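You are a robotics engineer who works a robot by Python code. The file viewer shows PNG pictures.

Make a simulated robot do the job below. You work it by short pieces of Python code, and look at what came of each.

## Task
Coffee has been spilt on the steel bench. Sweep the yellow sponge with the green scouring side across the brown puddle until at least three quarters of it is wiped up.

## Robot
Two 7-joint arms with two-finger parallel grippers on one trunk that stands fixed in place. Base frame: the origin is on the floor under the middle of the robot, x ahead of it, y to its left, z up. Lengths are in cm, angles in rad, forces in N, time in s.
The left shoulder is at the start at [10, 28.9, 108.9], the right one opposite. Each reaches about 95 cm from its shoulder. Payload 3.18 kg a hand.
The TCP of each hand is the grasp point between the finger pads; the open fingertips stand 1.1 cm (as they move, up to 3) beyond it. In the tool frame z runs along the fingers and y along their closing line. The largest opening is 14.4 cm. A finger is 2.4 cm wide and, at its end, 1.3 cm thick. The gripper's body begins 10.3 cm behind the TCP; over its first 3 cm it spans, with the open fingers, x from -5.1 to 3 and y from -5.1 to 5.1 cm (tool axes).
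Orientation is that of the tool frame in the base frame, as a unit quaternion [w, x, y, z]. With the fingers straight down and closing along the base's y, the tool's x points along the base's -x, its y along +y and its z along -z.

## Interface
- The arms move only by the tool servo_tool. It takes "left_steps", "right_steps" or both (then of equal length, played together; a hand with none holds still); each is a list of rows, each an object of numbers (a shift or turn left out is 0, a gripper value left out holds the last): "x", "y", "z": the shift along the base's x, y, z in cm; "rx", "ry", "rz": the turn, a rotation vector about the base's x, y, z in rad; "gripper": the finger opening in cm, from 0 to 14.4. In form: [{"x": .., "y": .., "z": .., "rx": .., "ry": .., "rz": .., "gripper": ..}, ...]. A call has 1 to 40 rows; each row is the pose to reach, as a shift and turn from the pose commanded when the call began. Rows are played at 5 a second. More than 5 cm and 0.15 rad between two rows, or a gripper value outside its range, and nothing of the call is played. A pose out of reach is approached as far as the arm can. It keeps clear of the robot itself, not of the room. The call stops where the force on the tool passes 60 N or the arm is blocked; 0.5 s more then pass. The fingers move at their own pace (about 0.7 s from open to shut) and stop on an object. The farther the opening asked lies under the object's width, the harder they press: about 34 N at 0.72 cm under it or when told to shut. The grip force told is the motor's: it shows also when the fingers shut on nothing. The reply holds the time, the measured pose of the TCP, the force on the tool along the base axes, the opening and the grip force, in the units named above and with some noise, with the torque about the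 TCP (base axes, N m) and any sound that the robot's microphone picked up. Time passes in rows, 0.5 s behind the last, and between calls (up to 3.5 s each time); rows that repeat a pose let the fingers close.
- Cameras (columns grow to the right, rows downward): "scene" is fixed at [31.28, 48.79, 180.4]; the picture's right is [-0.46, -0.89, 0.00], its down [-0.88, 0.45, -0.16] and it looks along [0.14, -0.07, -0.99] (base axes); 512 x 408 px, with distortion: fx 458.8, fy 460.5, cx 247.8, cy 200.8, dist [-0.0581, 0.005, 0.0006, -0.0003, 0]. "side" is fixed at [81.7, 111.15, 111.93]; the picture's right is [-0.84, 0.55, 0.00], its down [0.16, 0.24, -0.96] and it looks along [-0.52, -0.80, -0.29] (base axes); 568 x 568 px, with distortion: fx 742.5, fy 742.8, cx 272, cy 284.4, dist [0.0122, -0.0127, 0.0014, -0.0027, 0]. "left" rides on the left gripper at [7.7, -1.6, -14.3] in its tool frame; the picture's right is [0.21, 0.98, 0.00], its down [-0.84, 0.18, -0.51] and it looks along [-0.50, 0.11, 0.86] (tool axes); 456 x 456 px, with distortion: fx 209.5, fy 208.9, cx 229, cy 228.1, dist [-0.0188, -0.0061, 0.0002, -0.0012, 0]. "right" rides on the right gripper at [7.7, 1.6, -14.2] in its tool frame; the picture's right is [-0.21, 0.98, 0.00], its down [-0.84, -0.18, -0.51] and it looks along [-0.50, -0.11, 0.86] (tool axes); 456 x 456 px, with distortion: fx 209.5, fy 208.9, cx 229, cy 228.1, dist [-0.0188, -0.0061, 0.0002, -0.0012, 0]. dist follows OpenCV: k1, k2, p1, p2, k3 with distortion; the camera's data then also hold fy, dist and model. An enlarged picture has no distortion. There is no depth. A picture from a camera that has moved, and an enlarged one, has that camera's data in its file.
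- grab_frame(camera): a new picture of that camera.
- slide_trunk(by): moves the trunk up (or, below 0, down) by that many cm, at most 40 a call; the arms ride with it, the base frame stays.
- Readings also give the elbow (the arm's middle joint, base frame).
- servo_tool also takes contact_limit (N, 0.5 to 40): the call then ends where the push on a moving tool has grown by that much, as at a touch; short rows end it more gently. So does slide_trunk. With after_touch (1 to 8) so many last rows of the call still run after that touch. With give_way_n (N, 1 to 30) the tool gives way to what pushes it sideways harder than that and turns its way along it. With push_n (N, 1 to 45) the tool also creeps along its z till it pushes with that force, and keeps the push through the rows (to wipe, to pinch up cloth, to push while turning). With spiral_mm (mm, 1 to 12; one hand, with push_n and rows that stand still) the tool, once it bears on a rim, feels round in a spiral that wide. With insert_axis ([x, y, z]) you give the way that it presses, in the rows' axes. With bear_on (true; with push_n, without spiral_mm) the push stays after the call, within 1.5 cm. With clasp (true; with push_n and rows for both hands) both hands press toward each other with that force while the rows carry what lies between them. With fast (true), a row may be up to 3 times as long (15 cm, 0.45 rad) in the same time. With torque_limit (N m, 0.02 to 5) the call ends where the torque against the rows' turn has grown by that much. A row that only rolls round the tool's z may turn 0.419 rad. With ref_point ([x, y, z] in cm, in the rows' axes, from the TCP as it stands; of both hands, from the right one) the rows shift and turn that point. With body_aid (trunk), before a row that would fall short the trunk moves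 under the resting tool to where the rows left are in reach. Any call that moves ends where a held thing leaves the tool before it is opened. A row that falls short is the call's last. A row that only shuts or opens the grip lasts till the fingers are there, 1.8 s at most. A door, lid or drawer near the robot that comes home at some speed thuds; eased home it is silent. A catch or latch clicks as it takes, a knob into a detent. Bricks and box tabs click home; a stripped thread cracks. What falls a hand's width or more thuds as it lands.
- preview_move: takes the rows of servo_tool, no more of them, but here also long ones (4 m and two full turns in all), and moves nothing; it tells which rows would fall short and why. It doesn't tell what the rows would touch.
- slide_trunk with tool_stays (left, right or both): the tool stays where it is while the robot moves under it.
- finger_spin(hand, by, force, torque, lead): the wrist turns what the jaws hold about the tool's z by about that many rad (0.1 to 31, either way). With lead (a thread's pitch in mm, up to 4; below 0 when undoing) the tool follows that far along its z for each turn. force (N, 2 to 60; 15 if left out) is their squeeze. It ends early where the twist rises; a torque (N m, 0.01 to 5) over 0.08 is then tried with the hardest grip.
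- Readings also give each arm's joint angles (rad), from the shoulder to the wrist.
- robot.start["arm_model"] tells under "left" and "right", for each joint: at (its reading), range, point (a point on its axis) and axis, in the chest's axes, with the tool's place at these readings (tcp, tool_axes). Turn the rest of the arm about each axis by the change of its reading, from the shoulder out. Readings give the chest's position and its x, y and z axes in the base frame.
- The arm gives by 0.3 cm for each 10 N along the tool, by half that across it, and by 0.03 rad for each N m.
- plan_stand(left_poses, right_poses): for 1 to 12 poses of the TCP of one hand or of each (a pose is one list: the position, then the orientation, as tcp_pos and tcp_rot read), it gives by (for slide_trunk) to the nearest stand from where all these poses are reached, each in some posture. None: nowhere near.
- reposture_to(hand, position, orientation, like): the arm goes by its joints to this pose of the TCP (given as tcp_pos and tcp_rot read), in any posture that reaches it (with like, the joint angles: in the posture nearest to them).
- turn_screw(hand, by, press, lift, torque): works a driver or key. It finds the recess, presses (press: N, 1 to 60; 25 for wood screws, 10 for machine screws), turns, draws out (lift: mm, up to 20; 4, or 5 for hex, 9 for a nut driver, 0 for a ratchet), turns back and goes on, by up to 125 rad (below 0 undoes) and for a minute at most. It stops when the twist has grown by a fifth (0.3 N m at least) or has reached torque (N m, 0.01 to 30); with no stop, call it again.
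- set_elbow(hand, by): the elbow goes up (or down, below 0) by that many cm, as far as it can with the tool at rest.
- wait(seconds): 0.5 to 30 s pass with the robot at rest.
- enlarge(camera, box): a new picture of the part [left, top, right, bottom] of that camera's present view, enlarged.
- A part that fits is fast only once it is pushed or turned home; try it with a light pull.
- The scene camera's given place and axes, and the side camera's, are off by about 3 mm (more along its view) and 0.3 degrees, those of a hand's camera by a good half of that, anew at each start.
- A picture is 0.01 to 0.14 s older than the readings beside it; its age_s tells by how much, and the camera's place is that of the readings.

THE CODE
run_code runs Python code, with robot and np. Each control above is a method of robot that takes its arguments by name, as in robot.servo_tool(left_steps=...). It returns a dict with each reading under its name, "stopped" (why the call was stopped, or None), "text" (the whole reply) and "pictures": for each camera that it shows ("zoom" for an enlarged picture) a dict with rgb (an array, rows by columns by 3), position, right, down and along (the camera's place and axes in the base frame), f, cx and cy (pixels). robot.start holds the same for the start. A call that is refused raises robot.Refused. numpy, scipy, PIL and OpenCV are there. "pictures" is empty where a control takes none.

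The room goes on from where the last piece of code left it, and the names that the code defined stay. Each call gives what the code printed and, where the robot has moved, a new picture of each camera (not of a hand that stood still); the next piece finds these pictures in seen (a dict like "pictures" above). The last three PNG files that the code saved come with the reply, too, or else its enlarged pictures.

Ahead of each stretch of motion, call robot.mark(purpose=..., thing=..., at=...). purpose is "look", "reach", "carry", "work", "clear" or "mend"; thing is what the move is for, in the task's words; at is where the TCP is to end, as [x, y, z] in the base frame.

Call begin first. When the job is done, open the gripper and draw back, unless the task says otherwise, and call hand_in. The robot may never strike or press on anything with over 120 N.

Request:
begin()

```text
The code runs in /workdir/runs/start0.
t: 0.0
left_tcp_pos: [33.32, 48.68, 103.24]
left_tcp_rot: [-0.001, 0.0, 1.0, 0.001]
left_contact_force: [0.3, -0.3, 0.1]
left_moment: [0.01, 0.01, -0.02]
left_gripper_width: 14.4
left_gripper_force: 0.0
left_joint angles: [0.731, 2.405, -0.34, 2.241, 2.8, -1.614, 0.712]
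left_elbow: [0.25, 54.17, 133.54]
right_tcp_pos: [49.53, 0.63, 104.09]
right_tcp_rot: [0.001, 0.0, 1.0, 0.0]
right_contact_force: [-0.4, 0.2, -0.9]
right_moment: [-0.01, 0.01, 0.0]
right_gripper_width: 14.36
right_gripper_force: 0.0
right_joint angles: [2.382, 0.171, -1.681, 1.602, -1.618, 1.885, -2.351]
right_elbow: [40.95, -31.96, 128.3]
trunk travel left (down, up): [-17.3, 19.6]
chest position: [8.06, -0.05, 109.44]
chest axes: [[0.9701, 0.0, -0.2427], [0.0, 1.0, 0.0], [0.2427, 0.0, 0.9701]]
at 0 s; pictures: scene, right, left, side
```

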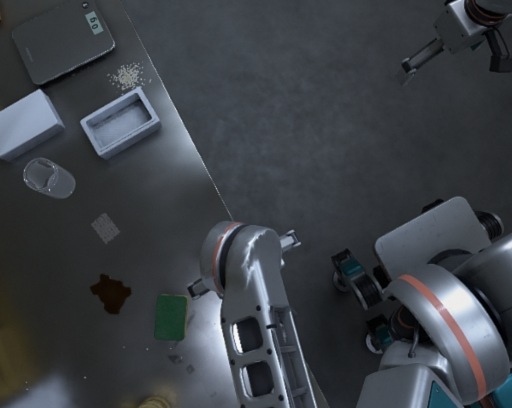

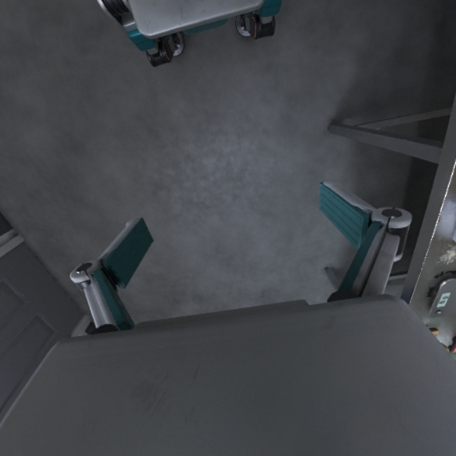

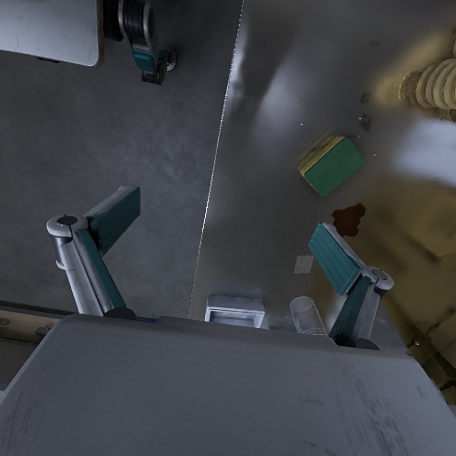

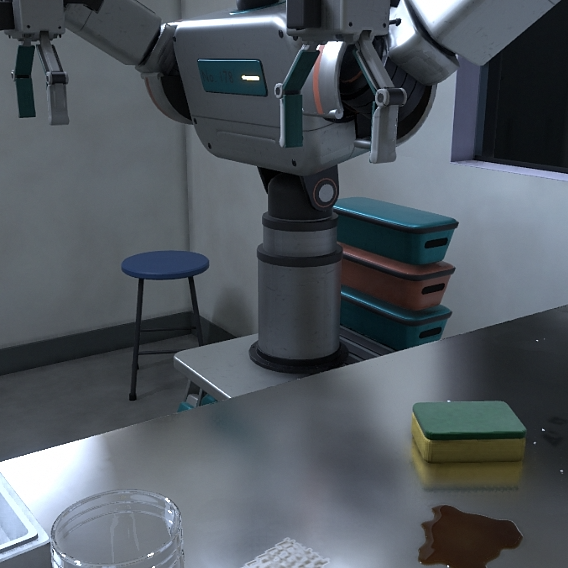

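```python
import cv2
from PIL import Image
S=robot.start
print(S.keys())
for k,p in S['pictures'].items():
    print(k,{a:(b if a!='rgb' else b.shape) for a,b in p.items()})
Z={}
for n,(c,b) in {'scene':('scene',[75,245,215,385]),'side':('side',[388,388,568,568]),'left':('left',[280,120,400,240])}.items():
    r=robot.enlarge(camera=c,box=b)
    Z[n]=r['pictures']['zoom']
    print({a:(b if a!='rgb' else b.shape) for a,b in Z[n].items()})
    Image.fromarray(Z[n]['rgb']).save(f'z_{n}.png')
```

```text
dict_keys(['stopped', 'text', 't', 'left_tcp_pos', 'left_tcp_rot', 'left_contact_force', 'left_moment', 'left_gripper_width', 'left_gripper_force', 'left_joint angles', 'left_elbow', 'right_tcp_pos', 'right_tcp_rot', 'right_contact_force', 'right_moment', 'right_gripper_width', 'right_gripper_force', 'right_joint angles', 'right_elbow', 'trunk travel left (down, up)', 'chest position', 'chest axes', 'pictures', 'arm_model'])
scene {'position': array([ 31.28,  48.79, 180.4 ]), 'right': array([-0.4587, -0.8886,  0.    ]), 'down': array([-0.8769,  0.4526, -0.162 ]), 'along': array([ 0.144 , -0.0743, -0.9868]), 'f': 458.8, 'cx': 247.8, 'cy': 200.8, 'fy': 460.5, 'dist': array([-0.0581,  0.005 ,  0.0006, -0.0003,  0.    ]), 'model': 'radial', 'age_s': 0.028, 'rgb': (408, 512, 3)}
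right {'position': array([ 41.7 ,   2.2 , 118.32]), 'right': array([0.2077, 0.9782, 0.0011]), 'down': array([ 0.8435, -0.1797,  0.5062]), 'along': array([ 0.4953, -0.1042, -0.8625]), 'f': 209.5, 'cx': 229.0, 'cy': 228.1, 'fy': 208.9, 'dist': array([-0.0188, -0.0061,  0.0002, -0.0012,  0.    ]), 'model': 'radial', 'age_s': 0.042, 'rgb': (456, 456, 3)}
left {'position': array([ 25.64,  47.13, 117.48]), 'right': array([-2.070e-01,  9.783e-01, -6.000e-04]), 'down': array([0.842 , 0.1785, 0.5091]), 'along': array([ 0.4982,  0.1048, -0.8607]), 'f': 209.5, 'cx': 229.0, 'cy': 228.1, 'fy': 208.9, 'dist': array([-0.0188, -0.0061,  0.0002, -0.0012,  0.    ]), 'model': 'radial', 'age_s': 0.023, 'rgb': (456, 456, 3)}
side {'position': array([ 81.7 , 111.15, 111.93]), 'right': array([-0.8379,  0.5458,  0.    ]), 'down': array([ 0.1596,  0.245 , -0.9563]), 'along': array([-0.5219, -0.8013, -0.2924]), 'f': 742.5, 'cx': 272.0, 'cy': 284.4, 'fy': 742.8, 'dist': array([ 0.0122, -0.0127,  0.0014, -0.0027,  0.    ]), 'model': 'radial', 'age_s': 0.036, 'rgb': (568, 568, 3)}
{'position': array([ 31.28,  48.79, 180.4 ]), 'right': array([-0.4587, -0.8886,  0.    ]), 'down': array([-0.8769,  0.4526, -0.162 ]), 'along': array([ 0.144 , -0.0743, -0.9868]), 'f': 1318.6, 'cx': 555.7, 'cy': -126.7, 'age_s': 0.028, 'rgb': (410, 512, 3)}
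{'position': array([ 81.7 , 111.15, 111.93]), 'right': array([-0.8379,  0.5458,  0.    ]), 'down': array([ 0.1596,  0.245 , -0.9563]), 'along': array([-0.5219, -0.8013, -0.2924]), 'f': 2339.3, 'cx': -365.7, 'cy': -324.5, 'age_s': 0.036, 'rgb': (568, 568, 3)}
{'position': array([ 25.64,  47.13, 117.48]), 'right': array([-2.070e-01,  9.783e-01, -6.000e-04]), 'down': array([0.842 , 0.1785, 0.5091]), 'along': array([ 0.4982,  0.1048, -0.8607]), 'f': 765.3, 'cx': -186.8, 'cy': 409.3, 'age_s': 0.023, 'rgb': (456, 456, 3)}
at 0 s; pictures: z_scene.png, z_side.png, z_left.png
```

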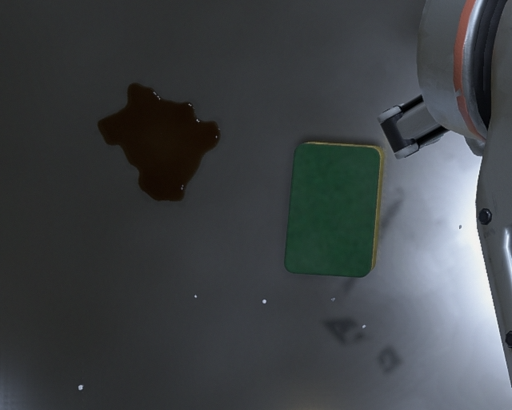

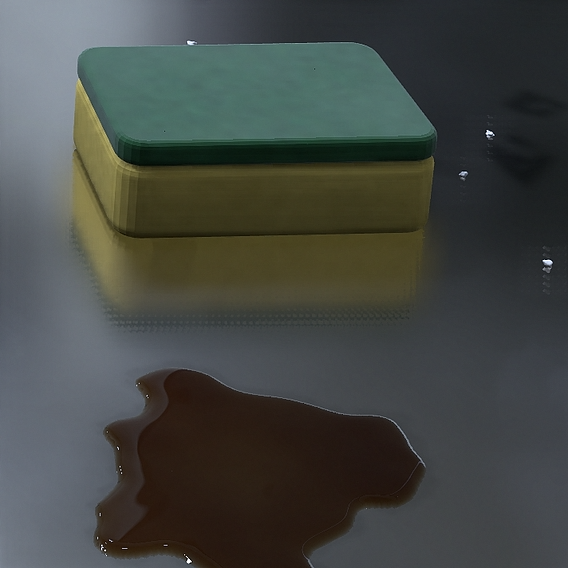

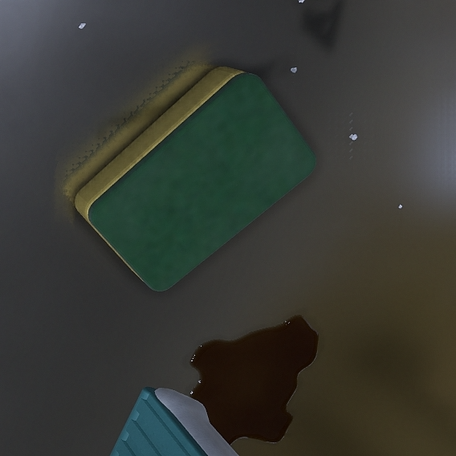

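```python
def ray(p,u,v):
    if 'dist' in p:
        K=np.array([[p['f'],0,p['cx']],[0,p['fy'],p['cy']],[0,0,1]])
        x,y=cv2.undistortPoints(np.array([[[u,v]]],float),K,np.array(p['dist']))[0,0]
    else:
        x,y=(u-p['cx'])/p['f'],(v-p['cy'])/p['f']
    d=x*p['right']+y*p['down']+p['along']
    return np.array(p['position']),d/np.linalg.norm(d)
def tri(rs):
    A=sum(np.eye(3)-np.outer(d,d) for o,d in rs); b=sum((np.eye(3)-np.outer(d,d))@o for o,d in rs)
    X=np.linalg.solve(A,b)
    return X,[round(float(np.linalg.norm(np.cross(X-o,d))),2) for o,d in rs]
def onz(p,u,v,z):
    o,d=ray(p,u,v); return o+d*(z-o[2])/d[2]
def proj(p,X):
    q=np.array(X,float)-p['position']; c=np.array([q@p['right'],q@p['down'],q@p['along']]).T.reshape(-1,3)
    K=np.array([[p['f'],0,p['cx']],[0,p.get('fy',p['f']),p['cy']],[0,0,1]])
    return cv2.projectPoints(np.ascontiguousarray(c),np.zeros(3),np.zeros(3),K,np.array(p.get('dist',np.zeros(5))))[0][:,0]
np.set_printoptions(precision=2,suppress=True)
pts={'TL':[(296,142),(122,141),(158,297)],'TR':[(381,146),(72,48),(85,214)],'BR':[(371,278),(365,41),(250,67)],'BL':[(283,273),(444,137),(321,163)],
'crumb1':[(264,301),(548,263),(353,137)],'crumb2':[(333,299),(463,174),(294,70)],'crumb3':[(364,326),(490,133),(301,1)]}
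C={}
for k,v in pts.items():
    X,e=tri([ray(Z[n],*uv) for n,uv in zip(['scene','side','left'],v)]); C[k]=X
    print(k,X,e)
```

```text
TL [36.91 68.06 79.47] [0.21, 0.08, 0.2]
TR [33.66 62.59 79.29] [0.22, 0.06, 0.21]
BR [25.58 67.37 79.35] [0.27, 0.09, 0.25]
BL [28.82 72.92 79.38] [0.18, 0.05, 0.17]
crumb1 [27.55 75.87 76.33] [0.21, 0.06, 0.2]
crumb2 [25.29 71.19 76.33] [0.25, 0.07, 0.23]
crumb3 [22.44 69.96 76.34] [0.25, 0.06, 0.24]
at 0 s; pictures: none, as the robot has not moved
```

```python
zb=76.2
cen=np.mean([C[k] for k in ['TL','TR','BR','BL']],0)
L=(C['TL']+C['TR']-C['BR']-C['BL'])/2; W=(C['TL']+C['BL']-C['BR']-C['TR'])/2
print(cen,L,np.linalg.norm(L),W,np.linalg.norm(W))
im=Z['scene']['rgb'].astype(int)
m=((im[...,0]-im[...,2])>12)&(im[...,0]>im[...,1]+3); m[:,250:]=0;m[250:]=0
m=cv2.morphologyEx(m.astype(np.uint8),cv2.MORPH_OPEN,np.ones((3,3)))
c=max(cv2.findContours(m,cv2.RETR_EXTERNAL,cv2.CHAIN_APPROX_NONE)[0],key=cv2.contourArea)[:,0]
P=np.array([onz(Z['scene'],u,v,zb) for u,v in c])
area0=cv2.contourArea(P[:,:2].astype(np.float32))
l=np.array([L[0],L[1],0]);l/=np.linalg.norm(l); w=np.array([-l[1],l[0],0])
print(area0,P.mean(0),P.min(0),P.max(0),l,w)
print('l',((P-cen)@l).min(),((P-cen)@l).max(),'w',((P-cen)@w).min(),((P-cen)@w).max())
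def topview(p,z,x0=0,x1=80,y0=40,y1=110,s=10):
    xs=np.arange(x1,x0,-1/s); ys=np.arange(y1,y0,-1/s)
    G=np.stack([*np.meshgrid(xs,ys,indexing='ij'),np.full((len(xs),len(ys)),z)],-1)
    uv=proj(p,G.reshape(-1,3)).reshape(len(xs),len(ys),2).astype(np.float32)
    o=cv2.remap(p['rgb'],uv[...,0],uv[...,1],cv2.INTER_CUBIC)
    o=(255*(o/255.)**0.6).astype(np.uint8)
    for x in range(x0,x1,10):
        cv2.line(o,(0,int((x1-x)*s)),(o.shape[1],int((x1-x)*s)),(200,200,0),1);cv2.putText(o,f'x{x}',(2,int((x1-x)*s)-2),0,.4,(255,255,255))
    for y in range(y0,y1,10):
        cv2.line(o,(int((y1-y)*s),0),(int((y1-y)*s),o.shape[0]),(200,200,0),1);cv2.putText(o,f'y{y}',(int((y1-y)*s)+2,12),0,.4,(255,255,255))
    return o
Image.fromarray(topview(S['pictures']['scene'],zb)).save('top.png')
r=robot.enlarge(camera='left',box=[256,20,456,340]);Image.fromarray(r['pictures']['zoom']['rgb']).save('zl2.png')
# bottom edge height from side
o,d=ray(Z['side'],280,233); t=((C['TL']+C['BL'])/2-o)@w/(d@w); print('bottom',o+t*d)
o,d=ray(Z['side'],280,163); t=((C['TL']+C['BL'])/2-o)@w/(d@w); print('green bottom',o+t*d)
print(S['arm_model']['left'])
```

```text
[31.24 67.73 79.37] [ 8.09 -4.82  0.02] 9.416645777973258 [3.25 5.52 0.11] 6.401239645675341
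44.166470426353044 [41.99 77.85 76.2 ] [37.21 73.5  76.2 ] [46.81 81.63 76.2 ] [ 0.86 -0.51  0.  ] [0.51 0.86 0.  ]
l -0.4223965274352641 8.179334383121928 w 9.688503799366535 19.077084185791627
bottom [32.71 70.58 76.29]
green bottom [32.87 70.49 78.58]
{'at': [0.73182, 2.40559, -0.34121, 2.2417, 2.79968, -1.61408, 0.71122], 'range': [[-1.15192, 2.96706], [-0.40143, 2.56563], [-2.56563, 2.56563], [0.03491, 2.51327], [-2.86234, 2.86234], [-2.86234, 2.86234], [-3.00197, 3.00197]], 'point': [[2.0, 21.56, 0.0], [2.0, 28.86, 0.0], [-3.41, 36.19, 6.02], [-13.36, 54.07, 21.52], [-2.44, 53.8, 23.98], [19.82, 48.7, 24.43], [21.16, 48.7, 19.09]], 'axis': [[0.0, -1.0, 0.0], [0.744, 0.0, 0.6682], [0.4953, -0.6713, -0.5514], [0.1738, 0.6985, -0.6942], [-0.9746, 0.2231, -0.0196], [-0.6702, -0.6557, 0.3477], [-0.2429, -0.0001, 0.97]], 'slides': [False, False, False, False, False, False, False], 'tcp': [25.92, 48.7, 0.08], 'tool_axes': [[-0.97, 0.0006, -0.2429], [0.0006, 1.0, 0.0003], [0.2429, 0.0001, -0.97]]}
at 0 s; pictures: top.png, zl2.png
```

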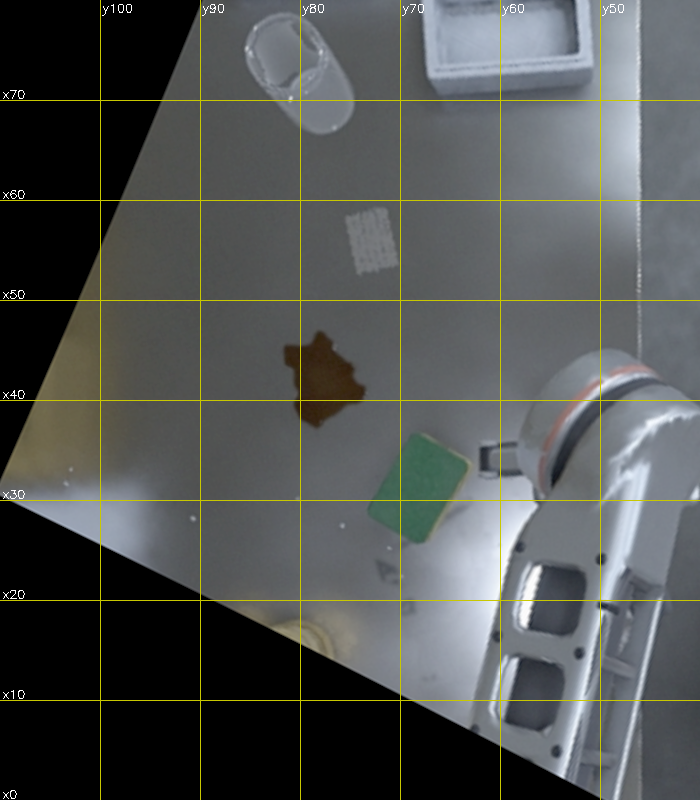

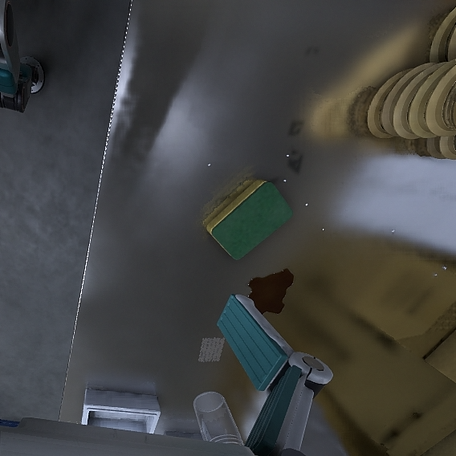

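```python
from scipy.spatial.transform import Rotation as R
yaw=np.arctan2(l[1],l[0]); print(yaw)
cmd=np.array(S['left_tcp_pos'],float)
def ease(n): 
    t=np.arange(1,n+1)/n; return t*t*(3-2*t)
def row(d,**k): return dict(x=float(d[0]),y=float(d[1]),z=float(d[2]),**{a:float(b) for a,b in k.items()})
g=np.array([cen[0],cen[1],80.0])
pre=g+[0,0,6]
pv=robot.preview_move(left_steps=[row(q-cmd,rz=yaw) for q in [pre,g,g+3.9*l+5*w,g+3.9*l+23*w]])
print(pv['text'])
```

```text
-0.5377201460083578
every row is in reach
at 0 s; pictures: scene, side
```

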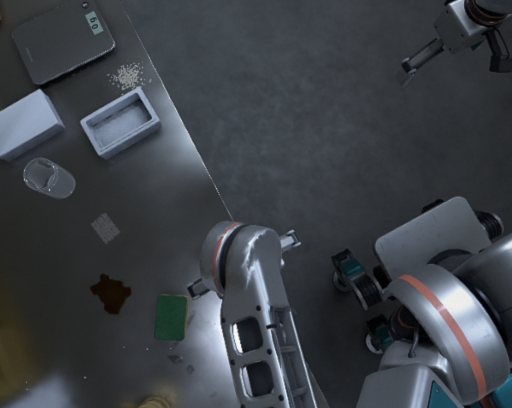

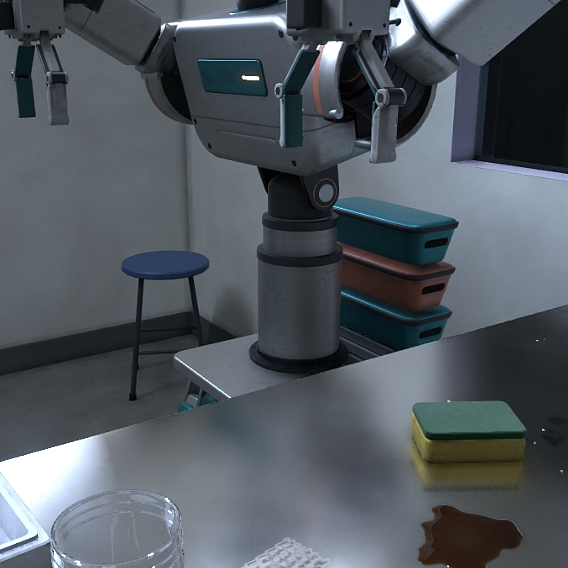

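```python
pre=g+[0,0,4.5]
robot.mark(purpose='reach',thing='yellow sponge with the green scouring side',at=pre.tolist())
def bez(ps,s):
    ps=[np.array(p,float) for p in ps]
    while len(ps)>1: ps=[(1-s)*a+s*b for a,b in zip(ps,ps[1:])]
    return ps[0]
rows=[row(bez([cmd,pre+[0,0,11],pre],s)-cmd,rz=yaw*min(1,s*1.1),gripper=14.4+(9-14.4)*min(1,s*1.2)) for s in ease(12)]
r=robot.servo_tool(left_steps=rows); cmd=pre.copy(); print(r['text'])
for n,(c,b) in {'side':('side',[378,300,568,490])}.items():
    Z[n+'1']=robot.enlarge(camera=c,box=b)['pictures']['zoom']
```

```text
t: 3.0
left_tcp_pos: [31.2, 67.72, 84.44]
left_tcp_rot: [0.001, 0.268, 0.963, -0.001]
left_contact_force: [0.1, 0.3, -0.3]
left_moment: [0.01, 0.0, 0.0]
left_gripper_width: 8.97
left_gripper_force: 0.0
left_joint angles: [1.253, 2.047, -1.23, 1.957, 2.211, -1.574, -0.147]
left_elbow: [-1.06, 62.77, 117.3]
right_tcp_pos: [49.52, 0.64, 104.1]
right_tcp_rot: [0.001, 0.0, 1.0, 0.0]
right_contact_force: [0.0, 0.5, 0.3]
right_moment: [0.0, -0.01, -0.04]
right_gripper_width: 14.36
right_gripper_force: 0.0
right_joint angles: [2.386, 0.173, -1.681, 1.602, -1.618, 1.887, -2.351]
right_elbow: [40.99, -32.1, 127.82]
left joints allow a turn about the tool's z of: [3.142, -4.014]
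trunk travel left (down, up): [-17.3, 19.6]
chest position: [8.02, -0.11, 109.39]
chest axes: [[0.9696, 0.0, -0.2448], [0.0, 1.0, 0.0], [0.2448, 0.0, 0.9696]]
at 3 s; pictures: scene, left, side, 009_zoom.png
```

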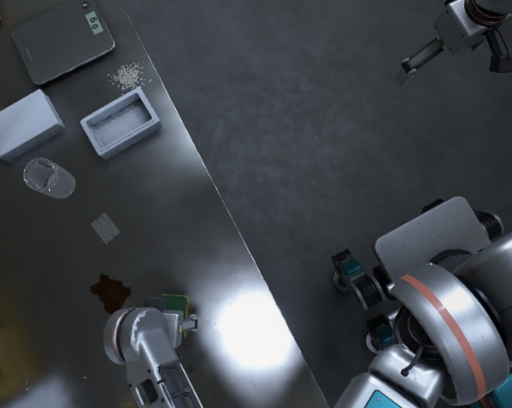

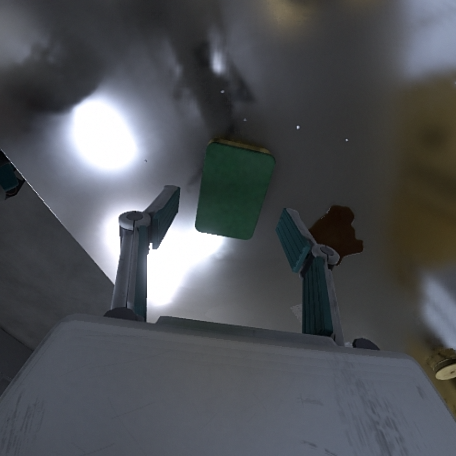

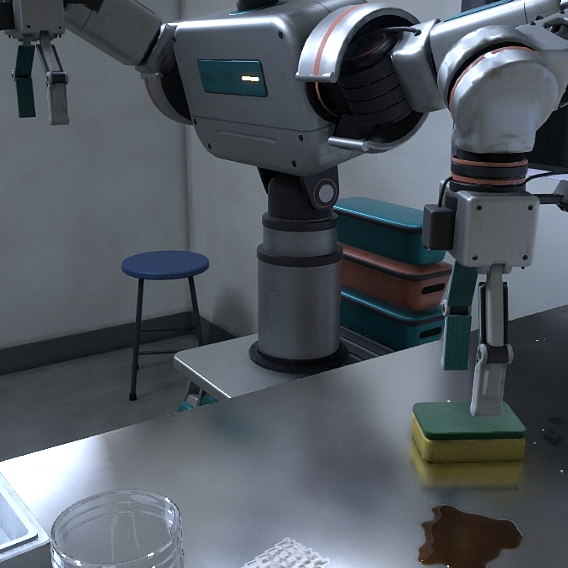

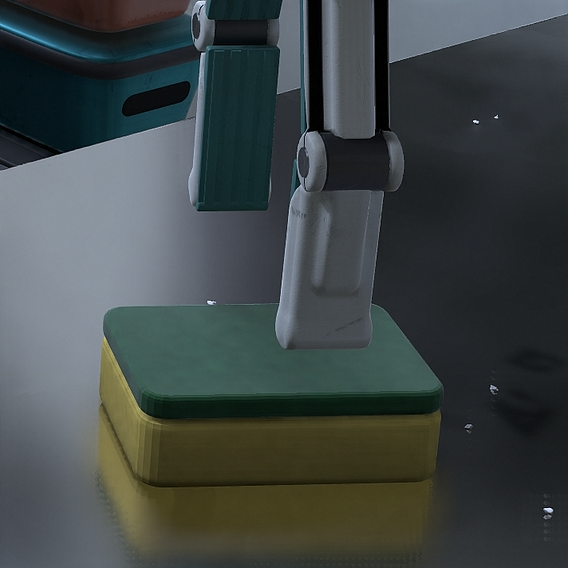

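```python
tcp=np.array(r['left_tcp_pos'])
def onplane(p,u,v,X0,n):
    o,d=ray(p,u,v); return o+d*((X0-o)@n)/(d@n)
X=onplane(Z['side1'],232,211,tcp-4.5*w,w); print('far tip',X,(X-tcp)@l,X[2]-tcp[2])
X=onplane(Z['side1'],326,349,tcp+5.7*w,w); print('near tip',X,(X-tcp)@l,X[2]-tcp[2])
X=onplane(Z['side1'],295,484,cen+3.2*w,w); print('sponge bottom',X)
pl=seen['left']
for k in ['TL','TR','BR','BL','crumb1','crumb2']: print(k,proj(pl,C[k]))
Z['left1']=robot.enlarge(camera='left',box=[150,100,330,280])['pictures']['zoom']
im=Z['left1']['rgb'].copy()
for k in ['TL','TR','BR','BL','crumb1','crumb2']:
    uv=proj(Z['left1'],C[k])[0]; cv2.circle(im,(int(uv[0]),int(uv[1])),2,(255,0,0),-1)
Image.fromarray(im).save('l1.png')
```

```text
far tip [28.95 63.82 82.02] 0.06194473950477512 -2.4156888859823624
near tip [34.25 72.54 82.13] 0.15433388180397709 -2.3110638431772514
sponge bottom [32.71 70.58 76.24]
TL [[248.3  242.12]]
TR [[191.36 231.23]]
BR [[203.52 141.01]]
BL [[275.09 156.29]]
crumb1 [[296.02 126.86]]
crumb2 [[242.94 119.45]]
at 3 s; pictures: l1.png
```

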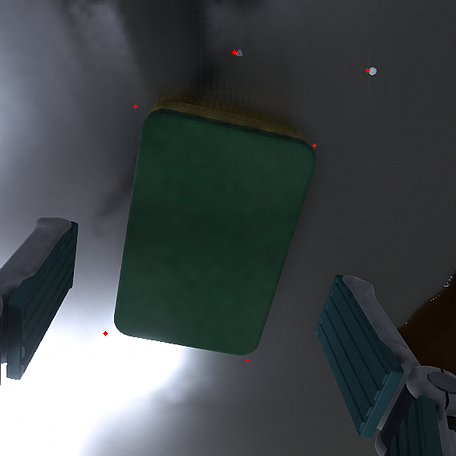

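```python
g=np.array([cen[0],cen[1],79.95])+0.2*w
robot.mark(purpose='reach',thing='yellow sponge with the green scouring side',at=g.tolist())
rows=[row((g-cmd)*s,gripper=9-0.8*s) for s in ease(4)]+[row(g-cmd,gripper=6.9),row(g-cmd,gripper=5.6)]
r=robot.servo_tool(left_steps=rows); cmd=g.copy(); print(r['text'])
Z['side2']=robot.enlarge(camera='side',box=[388,340,548,500])['pictures']['zoom']
```

```text
t: 5.3
left_tcp_pos: [31.22, 67.9, 80.03]
left_tcp_rot: [0.0, 0.268, 0.963, -0.001]
left_contact_force: [-1.4, 0.3, 1.7]
left_mean force: [0.18, 0.05, 0.7]
left_moment: [0.01, -0.01, -0.01]
left_gripper_width: 5.69
left_gripper_force: 4.3
left_joint angles: [1.246, 2.009, -1.337, 1.944, 2.108, -1.442, -0.187]
left_elbow: [-0.15, 62.97, 116.65]
right_tcp_pos: [49.54, 0.63, 104.08]
right_tcp_rot: [0.001, 0.0, 1.0, 0.0]
right_contact_force: [0.3, -0.3, 0.3]
right_mean force: [0.01, -0.26, -0.04]
right_moment: [-0.01, 0.0, -0.02]
right_gripper_width: 14.36
right_gripper_force: 0.1
right_joint angles: [2.386, 0.173, -1.681, 1.602, -1.618, 1.887, -2.351]
right_elbow: [40.99, -32.1, 127.82]
left joints allow a turn about the tool's z of: [2.967, -4.014]
trunk travel left (down, up): [-17.3, 19.6]
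chest position: [8.03, -0.11, 109.39]
chest axes: [[0.9695, 0.0, -0.2449], [0.0, 1.0, 0.0], [0.2449, 0.0, 0.9695]]
at 5 s; pictures: scene, left, side, 013_zoom.png
```

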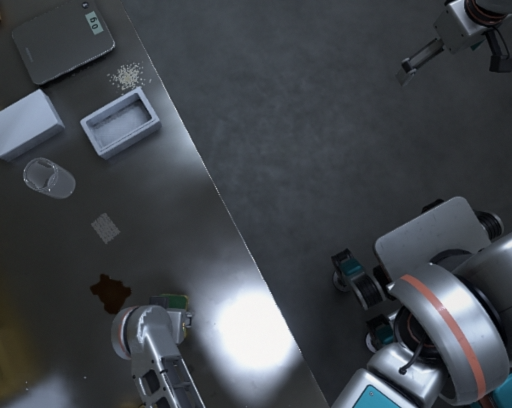

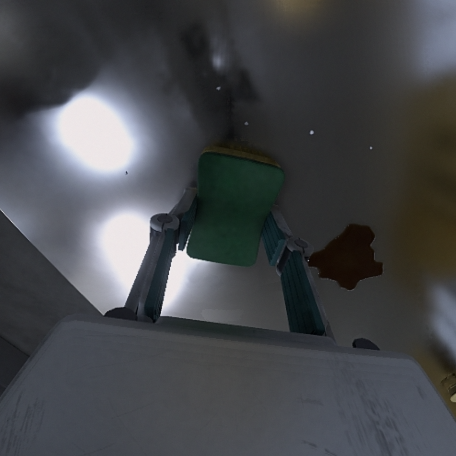

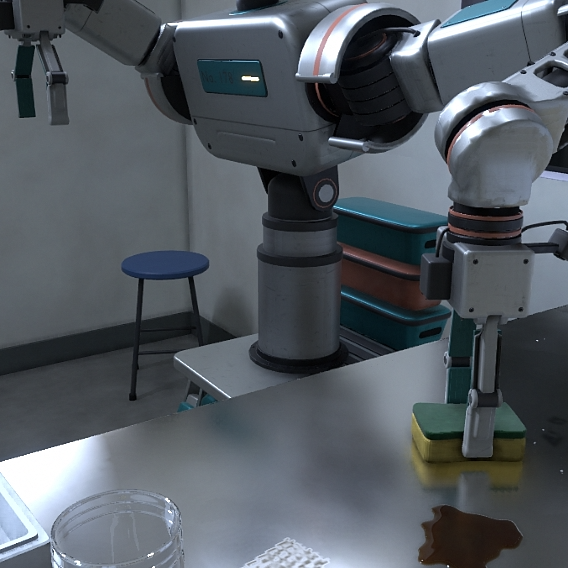

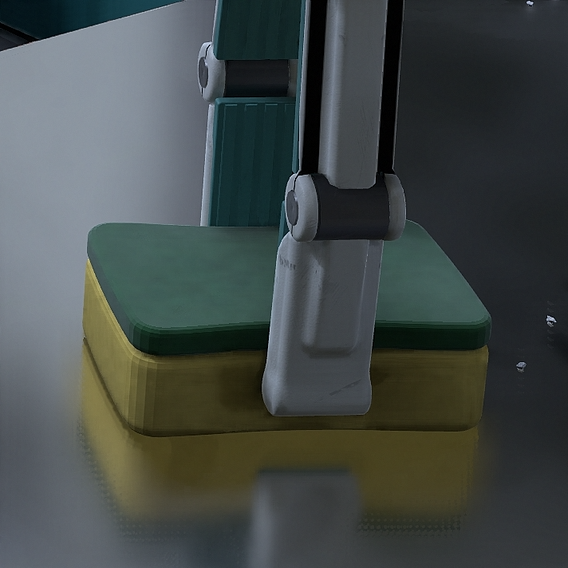

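```python
a=g+3.85*l+5.2*w
robot.mark(purpose='carry',thing='yellow sponge with the green scouring side',at=a.tolist())
rows=[row([0,0,0],gripper=4.7)]+[row(bez([cmd,cmd+[0,0,2.6],a+[0,0,2.6],a],s)-cmd) for s in ease(8)]
r=robot.servo_tool(left_steps=rows); cmd=a.copy()
def show(r):
    print(r['stopped']); print('\n'.join(x for x in r['text'].split('\n') if not x.startswith(('right','chest','trunk'))))
show(r)
Z['side3']=robot.enlarge(camera='side',box=[370,380,558,568])['pictures']['zoom']
```

```text
None
t: 7.8
left_tcp_pos: [37.25, 70.32, 80.09]
left_tcp_rot: [0.001, 0.267, 0.964, 0.001]
left_contact_force: [0.4, -0.2, 3.0]
left_moment: [-0.03, -0.01, 0.02]
left_gripper_width: 4.87
left_gripper_force: 6.8
left_joint angles: [1.216, 1.838, -1.232, 1.747, 2.136, -1.552, -0.164]
left_elbow: [5.13, 65.02, 113.27]
left joints allow a turn about the tool's z of: [2.793, -3.84]
at 8 s; pictures: scene, left, side, 016_zoom.png
```

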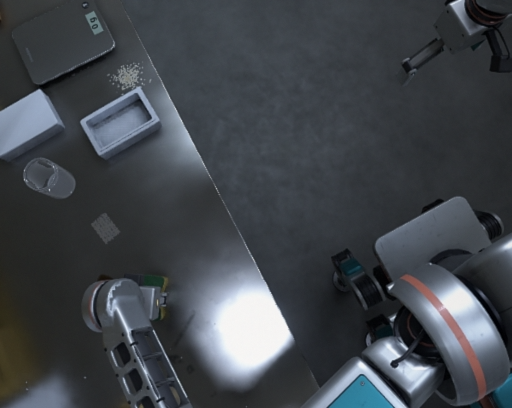

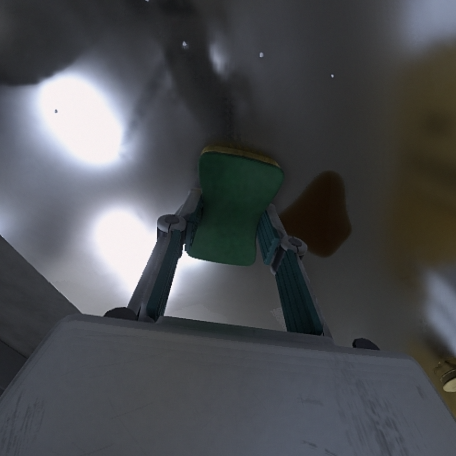

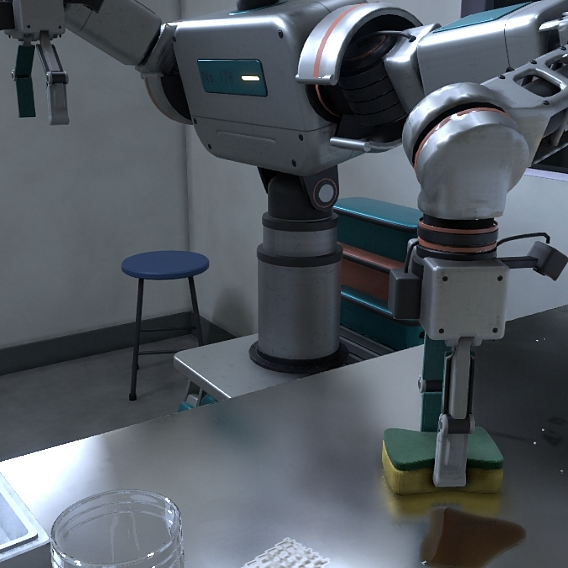

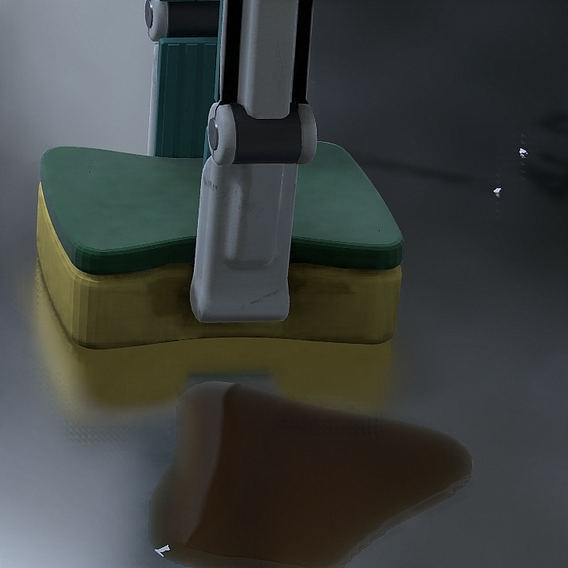

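```python
b=a+16.5*w
robot.mark(purpose='work',thing='brown puddle',at=b.tolist())
def trap(n,k=3):
    v=np.minimum(1,np.minimum(np.arange(1,n+1),np.arange(n,0,-1))/k); return np.cumsum(v)/v.sum()
rows=[row((b-cmd)*s) for s in trap(18)]
r=robot.servo_tool(left_steps=rows,push_n=5); show(r)
Z['left4']=robot.enlarge(camera='left',box=[0,70,300,370])['pictures']['zoom']
Z['scene4']=robot.enlarge(camera='scene',box=[40,230,200,358])['pictures']['zoom']
```

```text
None
t: 12.0
left_tcp_pos: [45.55, 84.58, 79.66]
left_tcp_rot: [0.002, 0.268, 0.963, -0.001]
left_contact_force: [-1.3, -2.4, 4.3]
left_moment: [-0.07, 0.04, 0.03]
left_gripper_width: 4.87
left_gripper_force: 6.6
left_joint angles: [1.321, 1.395, -1.045, 0.857, 2.084, -1.871, -0.504]
left_elbow: [18.8, 64.11, 105.92]
left joints allow a turn about the tool's z of: [2.443, -3.491]
at 12 s; pictures: scene, left, side, 019_zoom.png, 020_zoom.png
```

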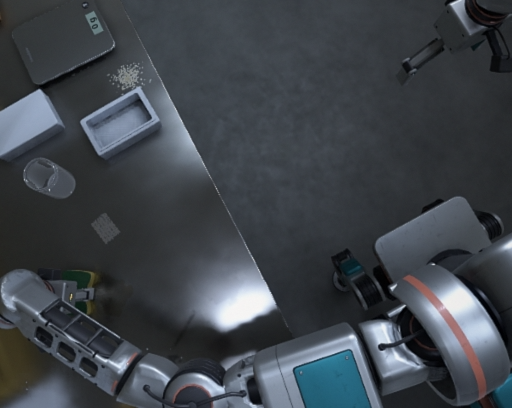

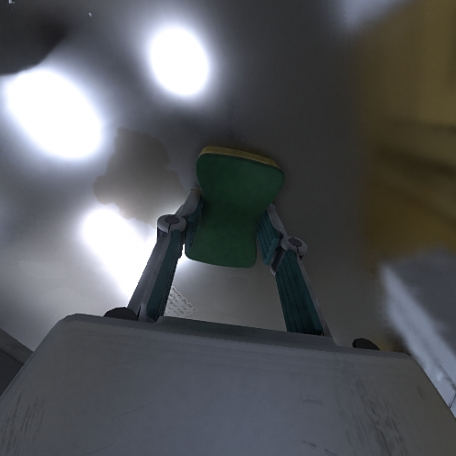

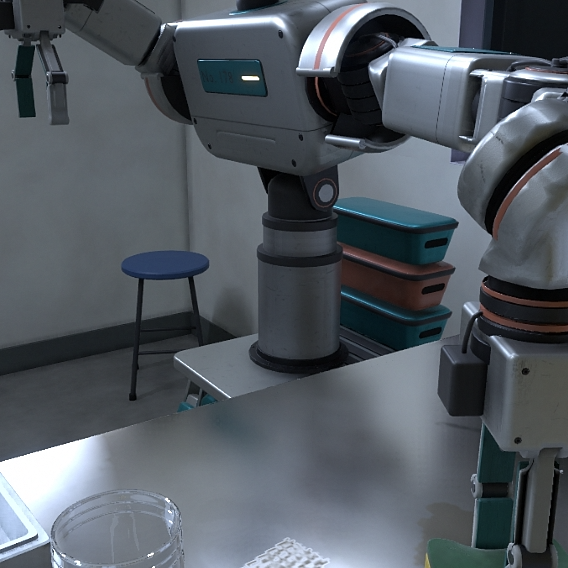

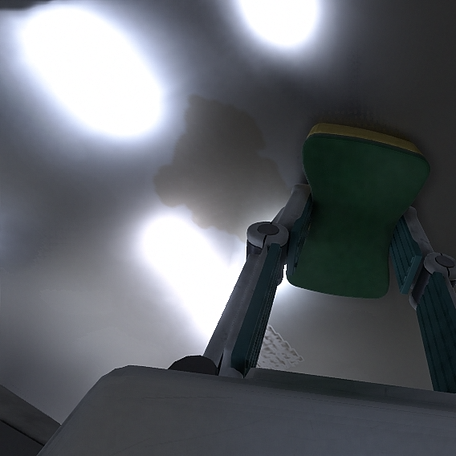

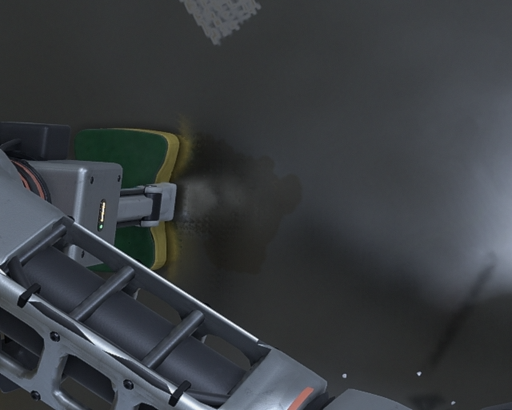

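```python
def lw(p,s=20,gain=None):
    ls=np.arange(13,-6,-1/s); ws=np.arange(28,-4,-1/s)
    G=np.array([cen[0],cen[1],zb])+ls[:,None,None]*l+ws[None,:,None]*w
    uv=proj(p,G.reshape(-1,3)).reshape(len(ls),len(ws),2).astype(np.float32)
    o=cv2.remap(p['rgb'],uv[...,0],uv[...,1],cv2.INTER_CUBIC)
    o=np.clip(o*2.2,0,255).astype(np.uint8)
    for x in [-0.85,8.55]: cv2.line(o,(0,int((13-x)*s)),(o.shape[1],int((13-x)*s)),(200,200,0),1)
    for y in range(0,28,5): cv2.putText(o,f'|{y}',(int((28-y)*s),12),0,.4,(255,255,255))
    return o
Image.fromarray(np.vstack([lw(Z['scene']),lw(Z['scene4']),lw(Z['left4'])])).save('lw.png')
```

```text
at 12 s; pictures: lw.png
```

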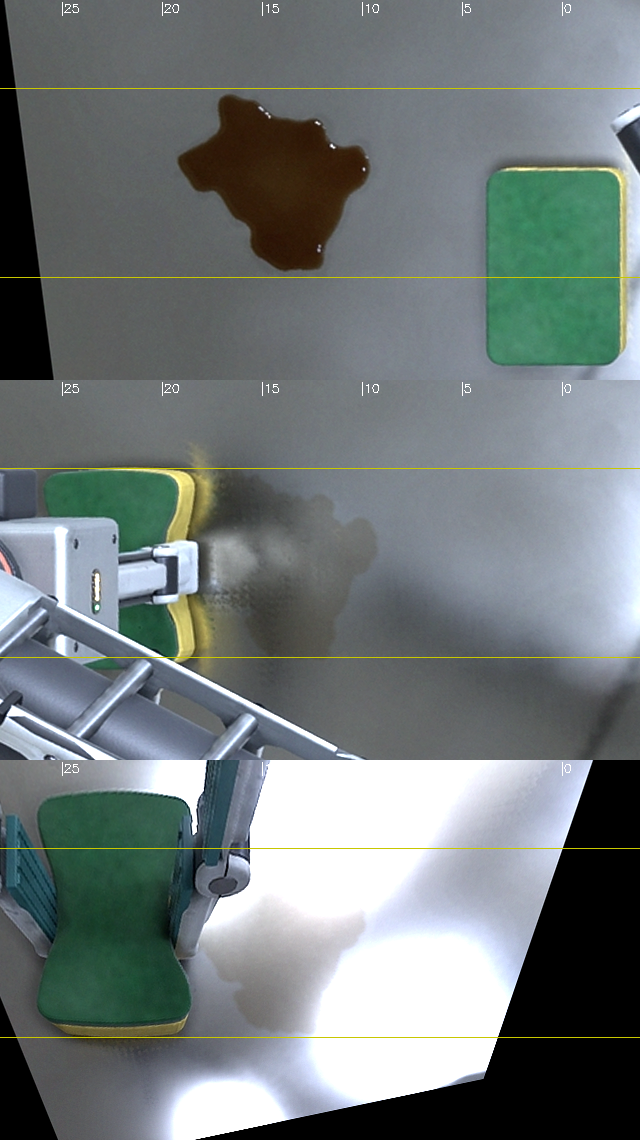

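```python
robot.mark(purpose='work',thing='brown puddle',at=[a[0],a[1],79.65])
rows=[row(-16.5*w*s) for s in trap(20)]
r=robot.servo_tool(left_steps=rows,push_n=5); show(r)
Z['left5']=robot.enlarge(camera='left',box=[170,100,400,330])['pictures']['zoom']
Z['side5']=robot.enlarge(camera='side',box=[370,380,558,568])['pictures']['zoom']
```

```text
None
t: 16.5
left_tcp_pos: [37.32, 70.62, 79.66]
left_tcp_rot: [0.003, 0.267, 0.964, 0.003]
left_contact_force: [1.1, 2.1, 4.6]
left_moment: [0.03, -0.06, -0.04]
left_gripper_width: 4.87
left_gripper_force: 6.3
left_joint angles: [1.127, 1.845, -1.178, 1.744, 2.131, -1.503, -0.187]
left_elbow: [5.22, 64.56, 114.24]
left joints allow a turn about the tool's z of: [2.793, -3.84]
at 17 s; pictures: scene, left, side, 023_zoom.png, 024_zoom.png
```

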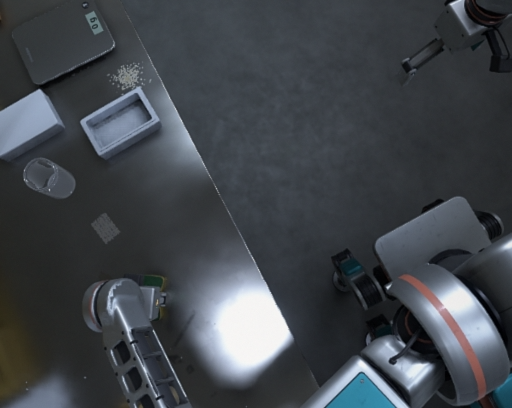

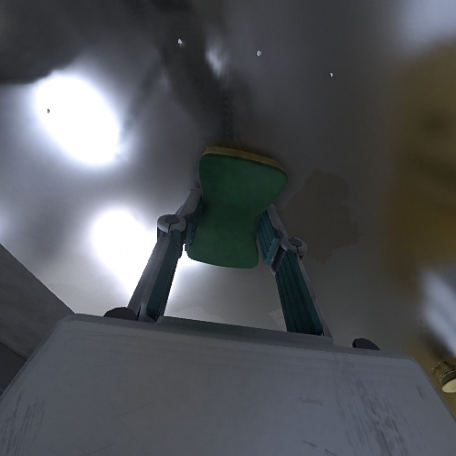

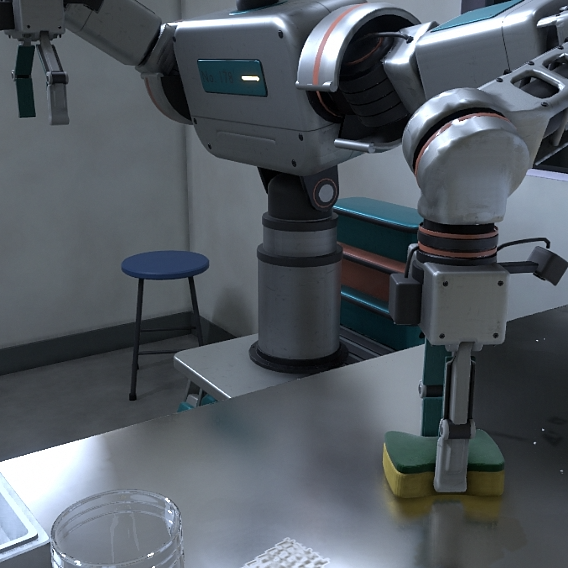

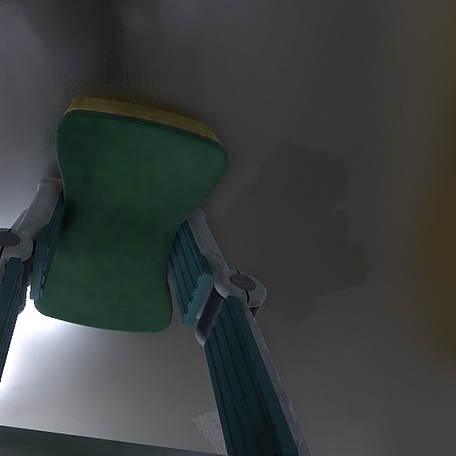

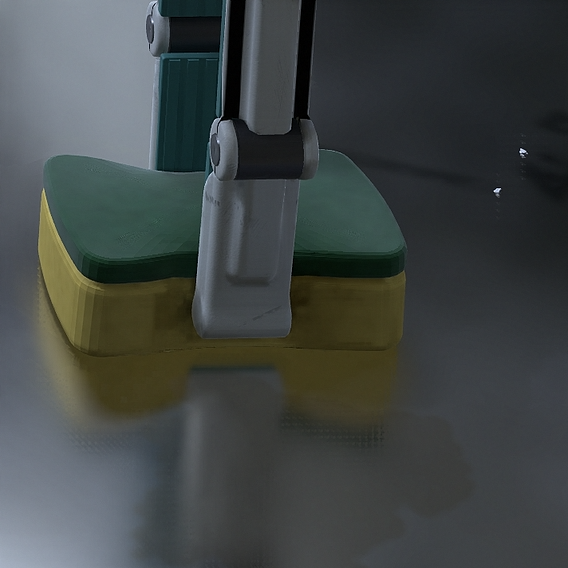

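```python
def samp(p,ll,ww,rad=0.25):
    d=np.linspace(-rad,rad,7)
    G=np.array([cen[0],cen[1],zb])+(ll+d)[:,None,None]*l+(ww+d)[None,:,None]*w
    uv=proj(p,G.reshape(-1,3)).reshape(7,7,2).astype(np.float32)
    return cv2.remap(p['rgb'].astype(np.float32),uv[...,0],uv[...,1],cv2.INTER_LINEAR).mean((0,1))
for n in ['scene','left','side3','scene4','left4','left5','side5']:
    i=samp(Z[n],0.6,13.5); o=samp(Z[n],-1.3,13.5); o2=(samp(Z[n],0.6,10.5)+samp(Z[n],0.6,16.8))/2
    print(n,i,o,i/o,i/o2)
Image.fromarray(np.vstack([lw(Z['left5']),lw(Z['side5'])])).save('lw.png')
```

```text
scene [20.8  10.44  3.49] [46.42 48.22 49.49] [0.45 0.22 0.07] [0.44 0.21 0.07]
left [27.25 13.18  6.22] [59.24 53.19 37.36] [0.46 0.25 0.17] [0.47 0.25 0.15]
side3 [35.6  26.07 18.99] [61.72 65.31 68.22] [0.58 0.4  0.28] [0.53 0.39 0.35]
scene4 [33.16 33.3  30.59] [36.18 37.56 37.77] [0.92 0.89 0.81] [0.73 0.72 0.72]
left4 [66.84 66.61 68.53] [80.68 83.94 94.81] [0.83 0.79 0.72] [0.45 0.44 0.44]
left5 [50.09 48.61 46.34] [53.71 54.37 54.56] [0.93 0.89 0.85] [0.95 0.92 0.88]
side5 [59.15 60.76 60.25] [61.35 64.96 67.91] [0.96 0.94 0.89] [0.92 0.95 1.17]
at 17 s; pictures: lw.png
```

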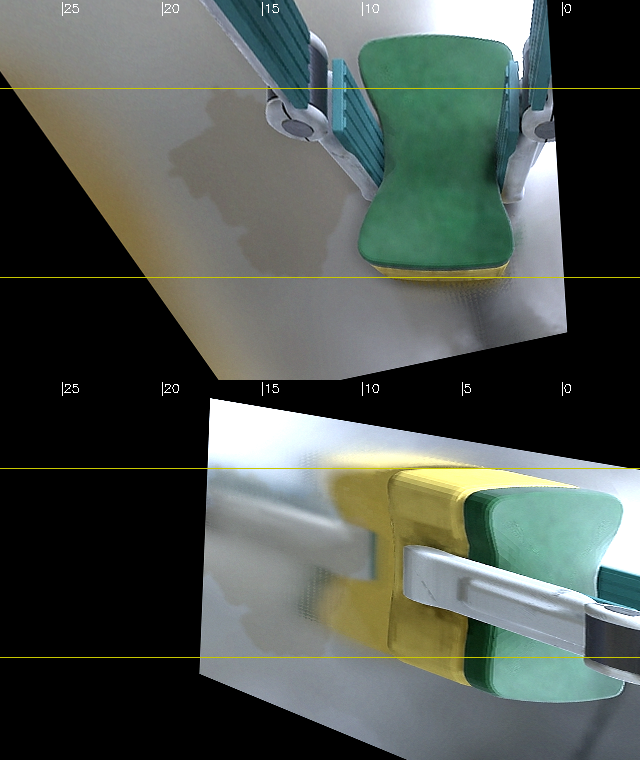

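```python
from scipy.optimize import least_squares
from scipy.special import erf
def step(p,ww):
    ls=np.arange(-1.8,1.0,0.05); Y=np.log(np.array([samp(p,x,ww,0.08) for x in ls])); best=None
    for e in np.arange(-1.0,0.3,0.03):
        A=np.c_[np.ones_like(ls),ls,ls**2,0.5*erf((ls-e)/0.13)]
        c,res,_,_=np.linalg.lstsq(A,Y,rcond=None)
        if best is None or res.sum()<best[0]: best=(res.sum(),e,np.exp(c[3]))
    return best[2]
for n in ['scene4','left4','left5','side5']:
    print(n,np.round(np.median([step(Z[n],ww) for ww in np.arange(12.4,14.8,0.2)],0),3).tolist())
```

```text
scene4 [0.916, 0.885, 0.814]
left4 [0.93, 0.898, 0.835]
left5 [0.93, 0.901, 0.85]
side5 [0.961, 0.925, 0.876]
at 17 s; pictures: none, as the robot has not moved
```

```python
cmd=np.array([a[0],a[1],79.55])
g2=np.array([g[0],g[1],79.95])
robot.mark(purpose='carry',thing='yellow sponge with the green scouring side',at=g2.tolist())
rows=[row(bez([cmd,cmd+[0,0,3],g2+[0,0,2.6],g2],s)-cmd) for s in ease(8)]
r=robot.servo_tool(left_steps=rows); show(r)
if r['stopped'] is None and np.linalg.norm(np.array(r['left_tcp_pos'])-g2)<0.6:
    cmd=g2.copy(); up=g2+[0,-7,17]
    robot.mark(purpose='clear',thing='yellow sponge with the green scouring side',at=up.tolist())
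    rows=[row([0,0,0],gripper=9)]+[row(bez([cmd,cmd+[0,0,11],up],s)-cmd) for s in ease(9)]
    r=robot.servo_tool(left_steps=rows); show(r)
Z['side6']=robot.enlarge(camera='side',box=[388,388,568,568])['pictures']['zoom']
Z['scene6']=robot.enlarge(camera='scene',box=[20,220,220,380])['pictures']['zoom']
```

```text
None
t: 18.7
left_tcp_pos: [31.37, 68.01, 79.88]
left_tcp_rot: [0.001, 0.267, 0.964, -0.001]
left_contact_force: [0.0, 0.3, 2.5]
left_moment: [0.06, -0.03, 0.02]
left_gripper_width: 4.86
left_gripper_force: 6.5
left_joint angles: [1.136, 2.019, -1.274, 1.943, 2.117, -1.377, -0.216]
left_elbow: [0.49, 63.03, 117.62]
left joints allow a turn about the tool's z of: [2.967, -4.014]
None
t: 21.6
left_tcp_pos: [31.38, 60.77, 96.62]
left_tcp_rot: [0.001, 0.267, 0.964, 0.0]
left_contact_force: [0.3, -0.5, -0.5]
left_moment: [0.01, -0.01, 0.02]
left_gripper_width: 8.99
left_gripper_force: 0.1
left_joint angles: [1.04, 2.197, -0.782, 2.093, 2.539, -1.756, 0.047]
left_elbow: [-2.71, 59.87, 124.15]
left joints allow a turn about the tool's z of: [3.665, -3.491]
at 22 s; pictures: scene, left, side, 028_zoom.png, 029_zoom.png
```

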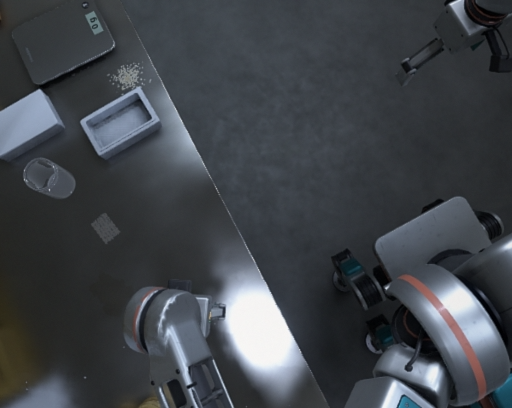

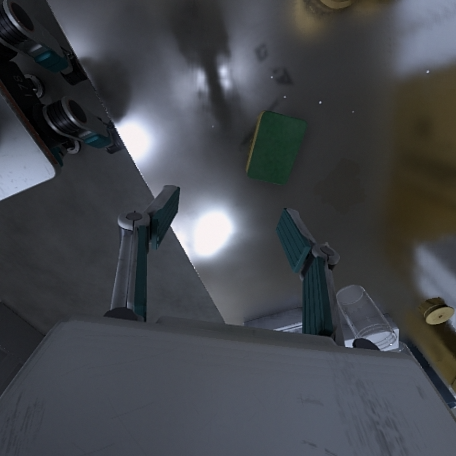

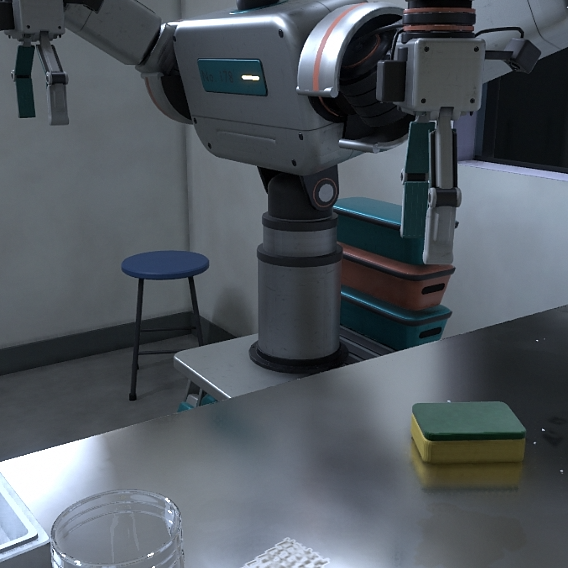

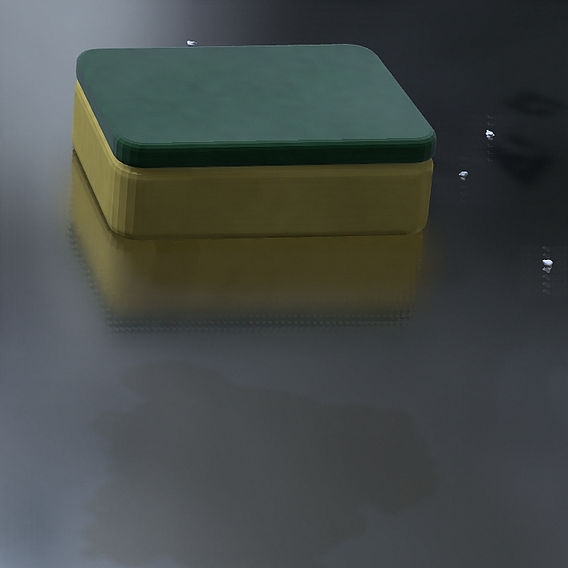

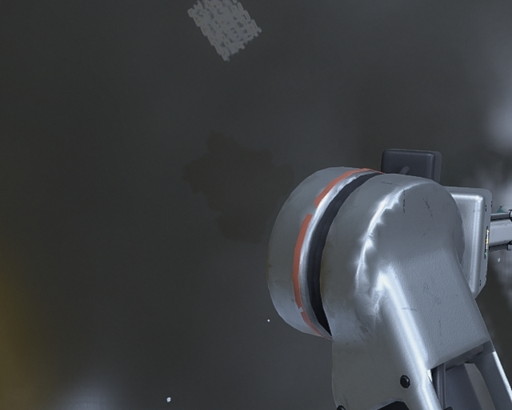

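Request:
hand_in()

```text
Handed in.
```

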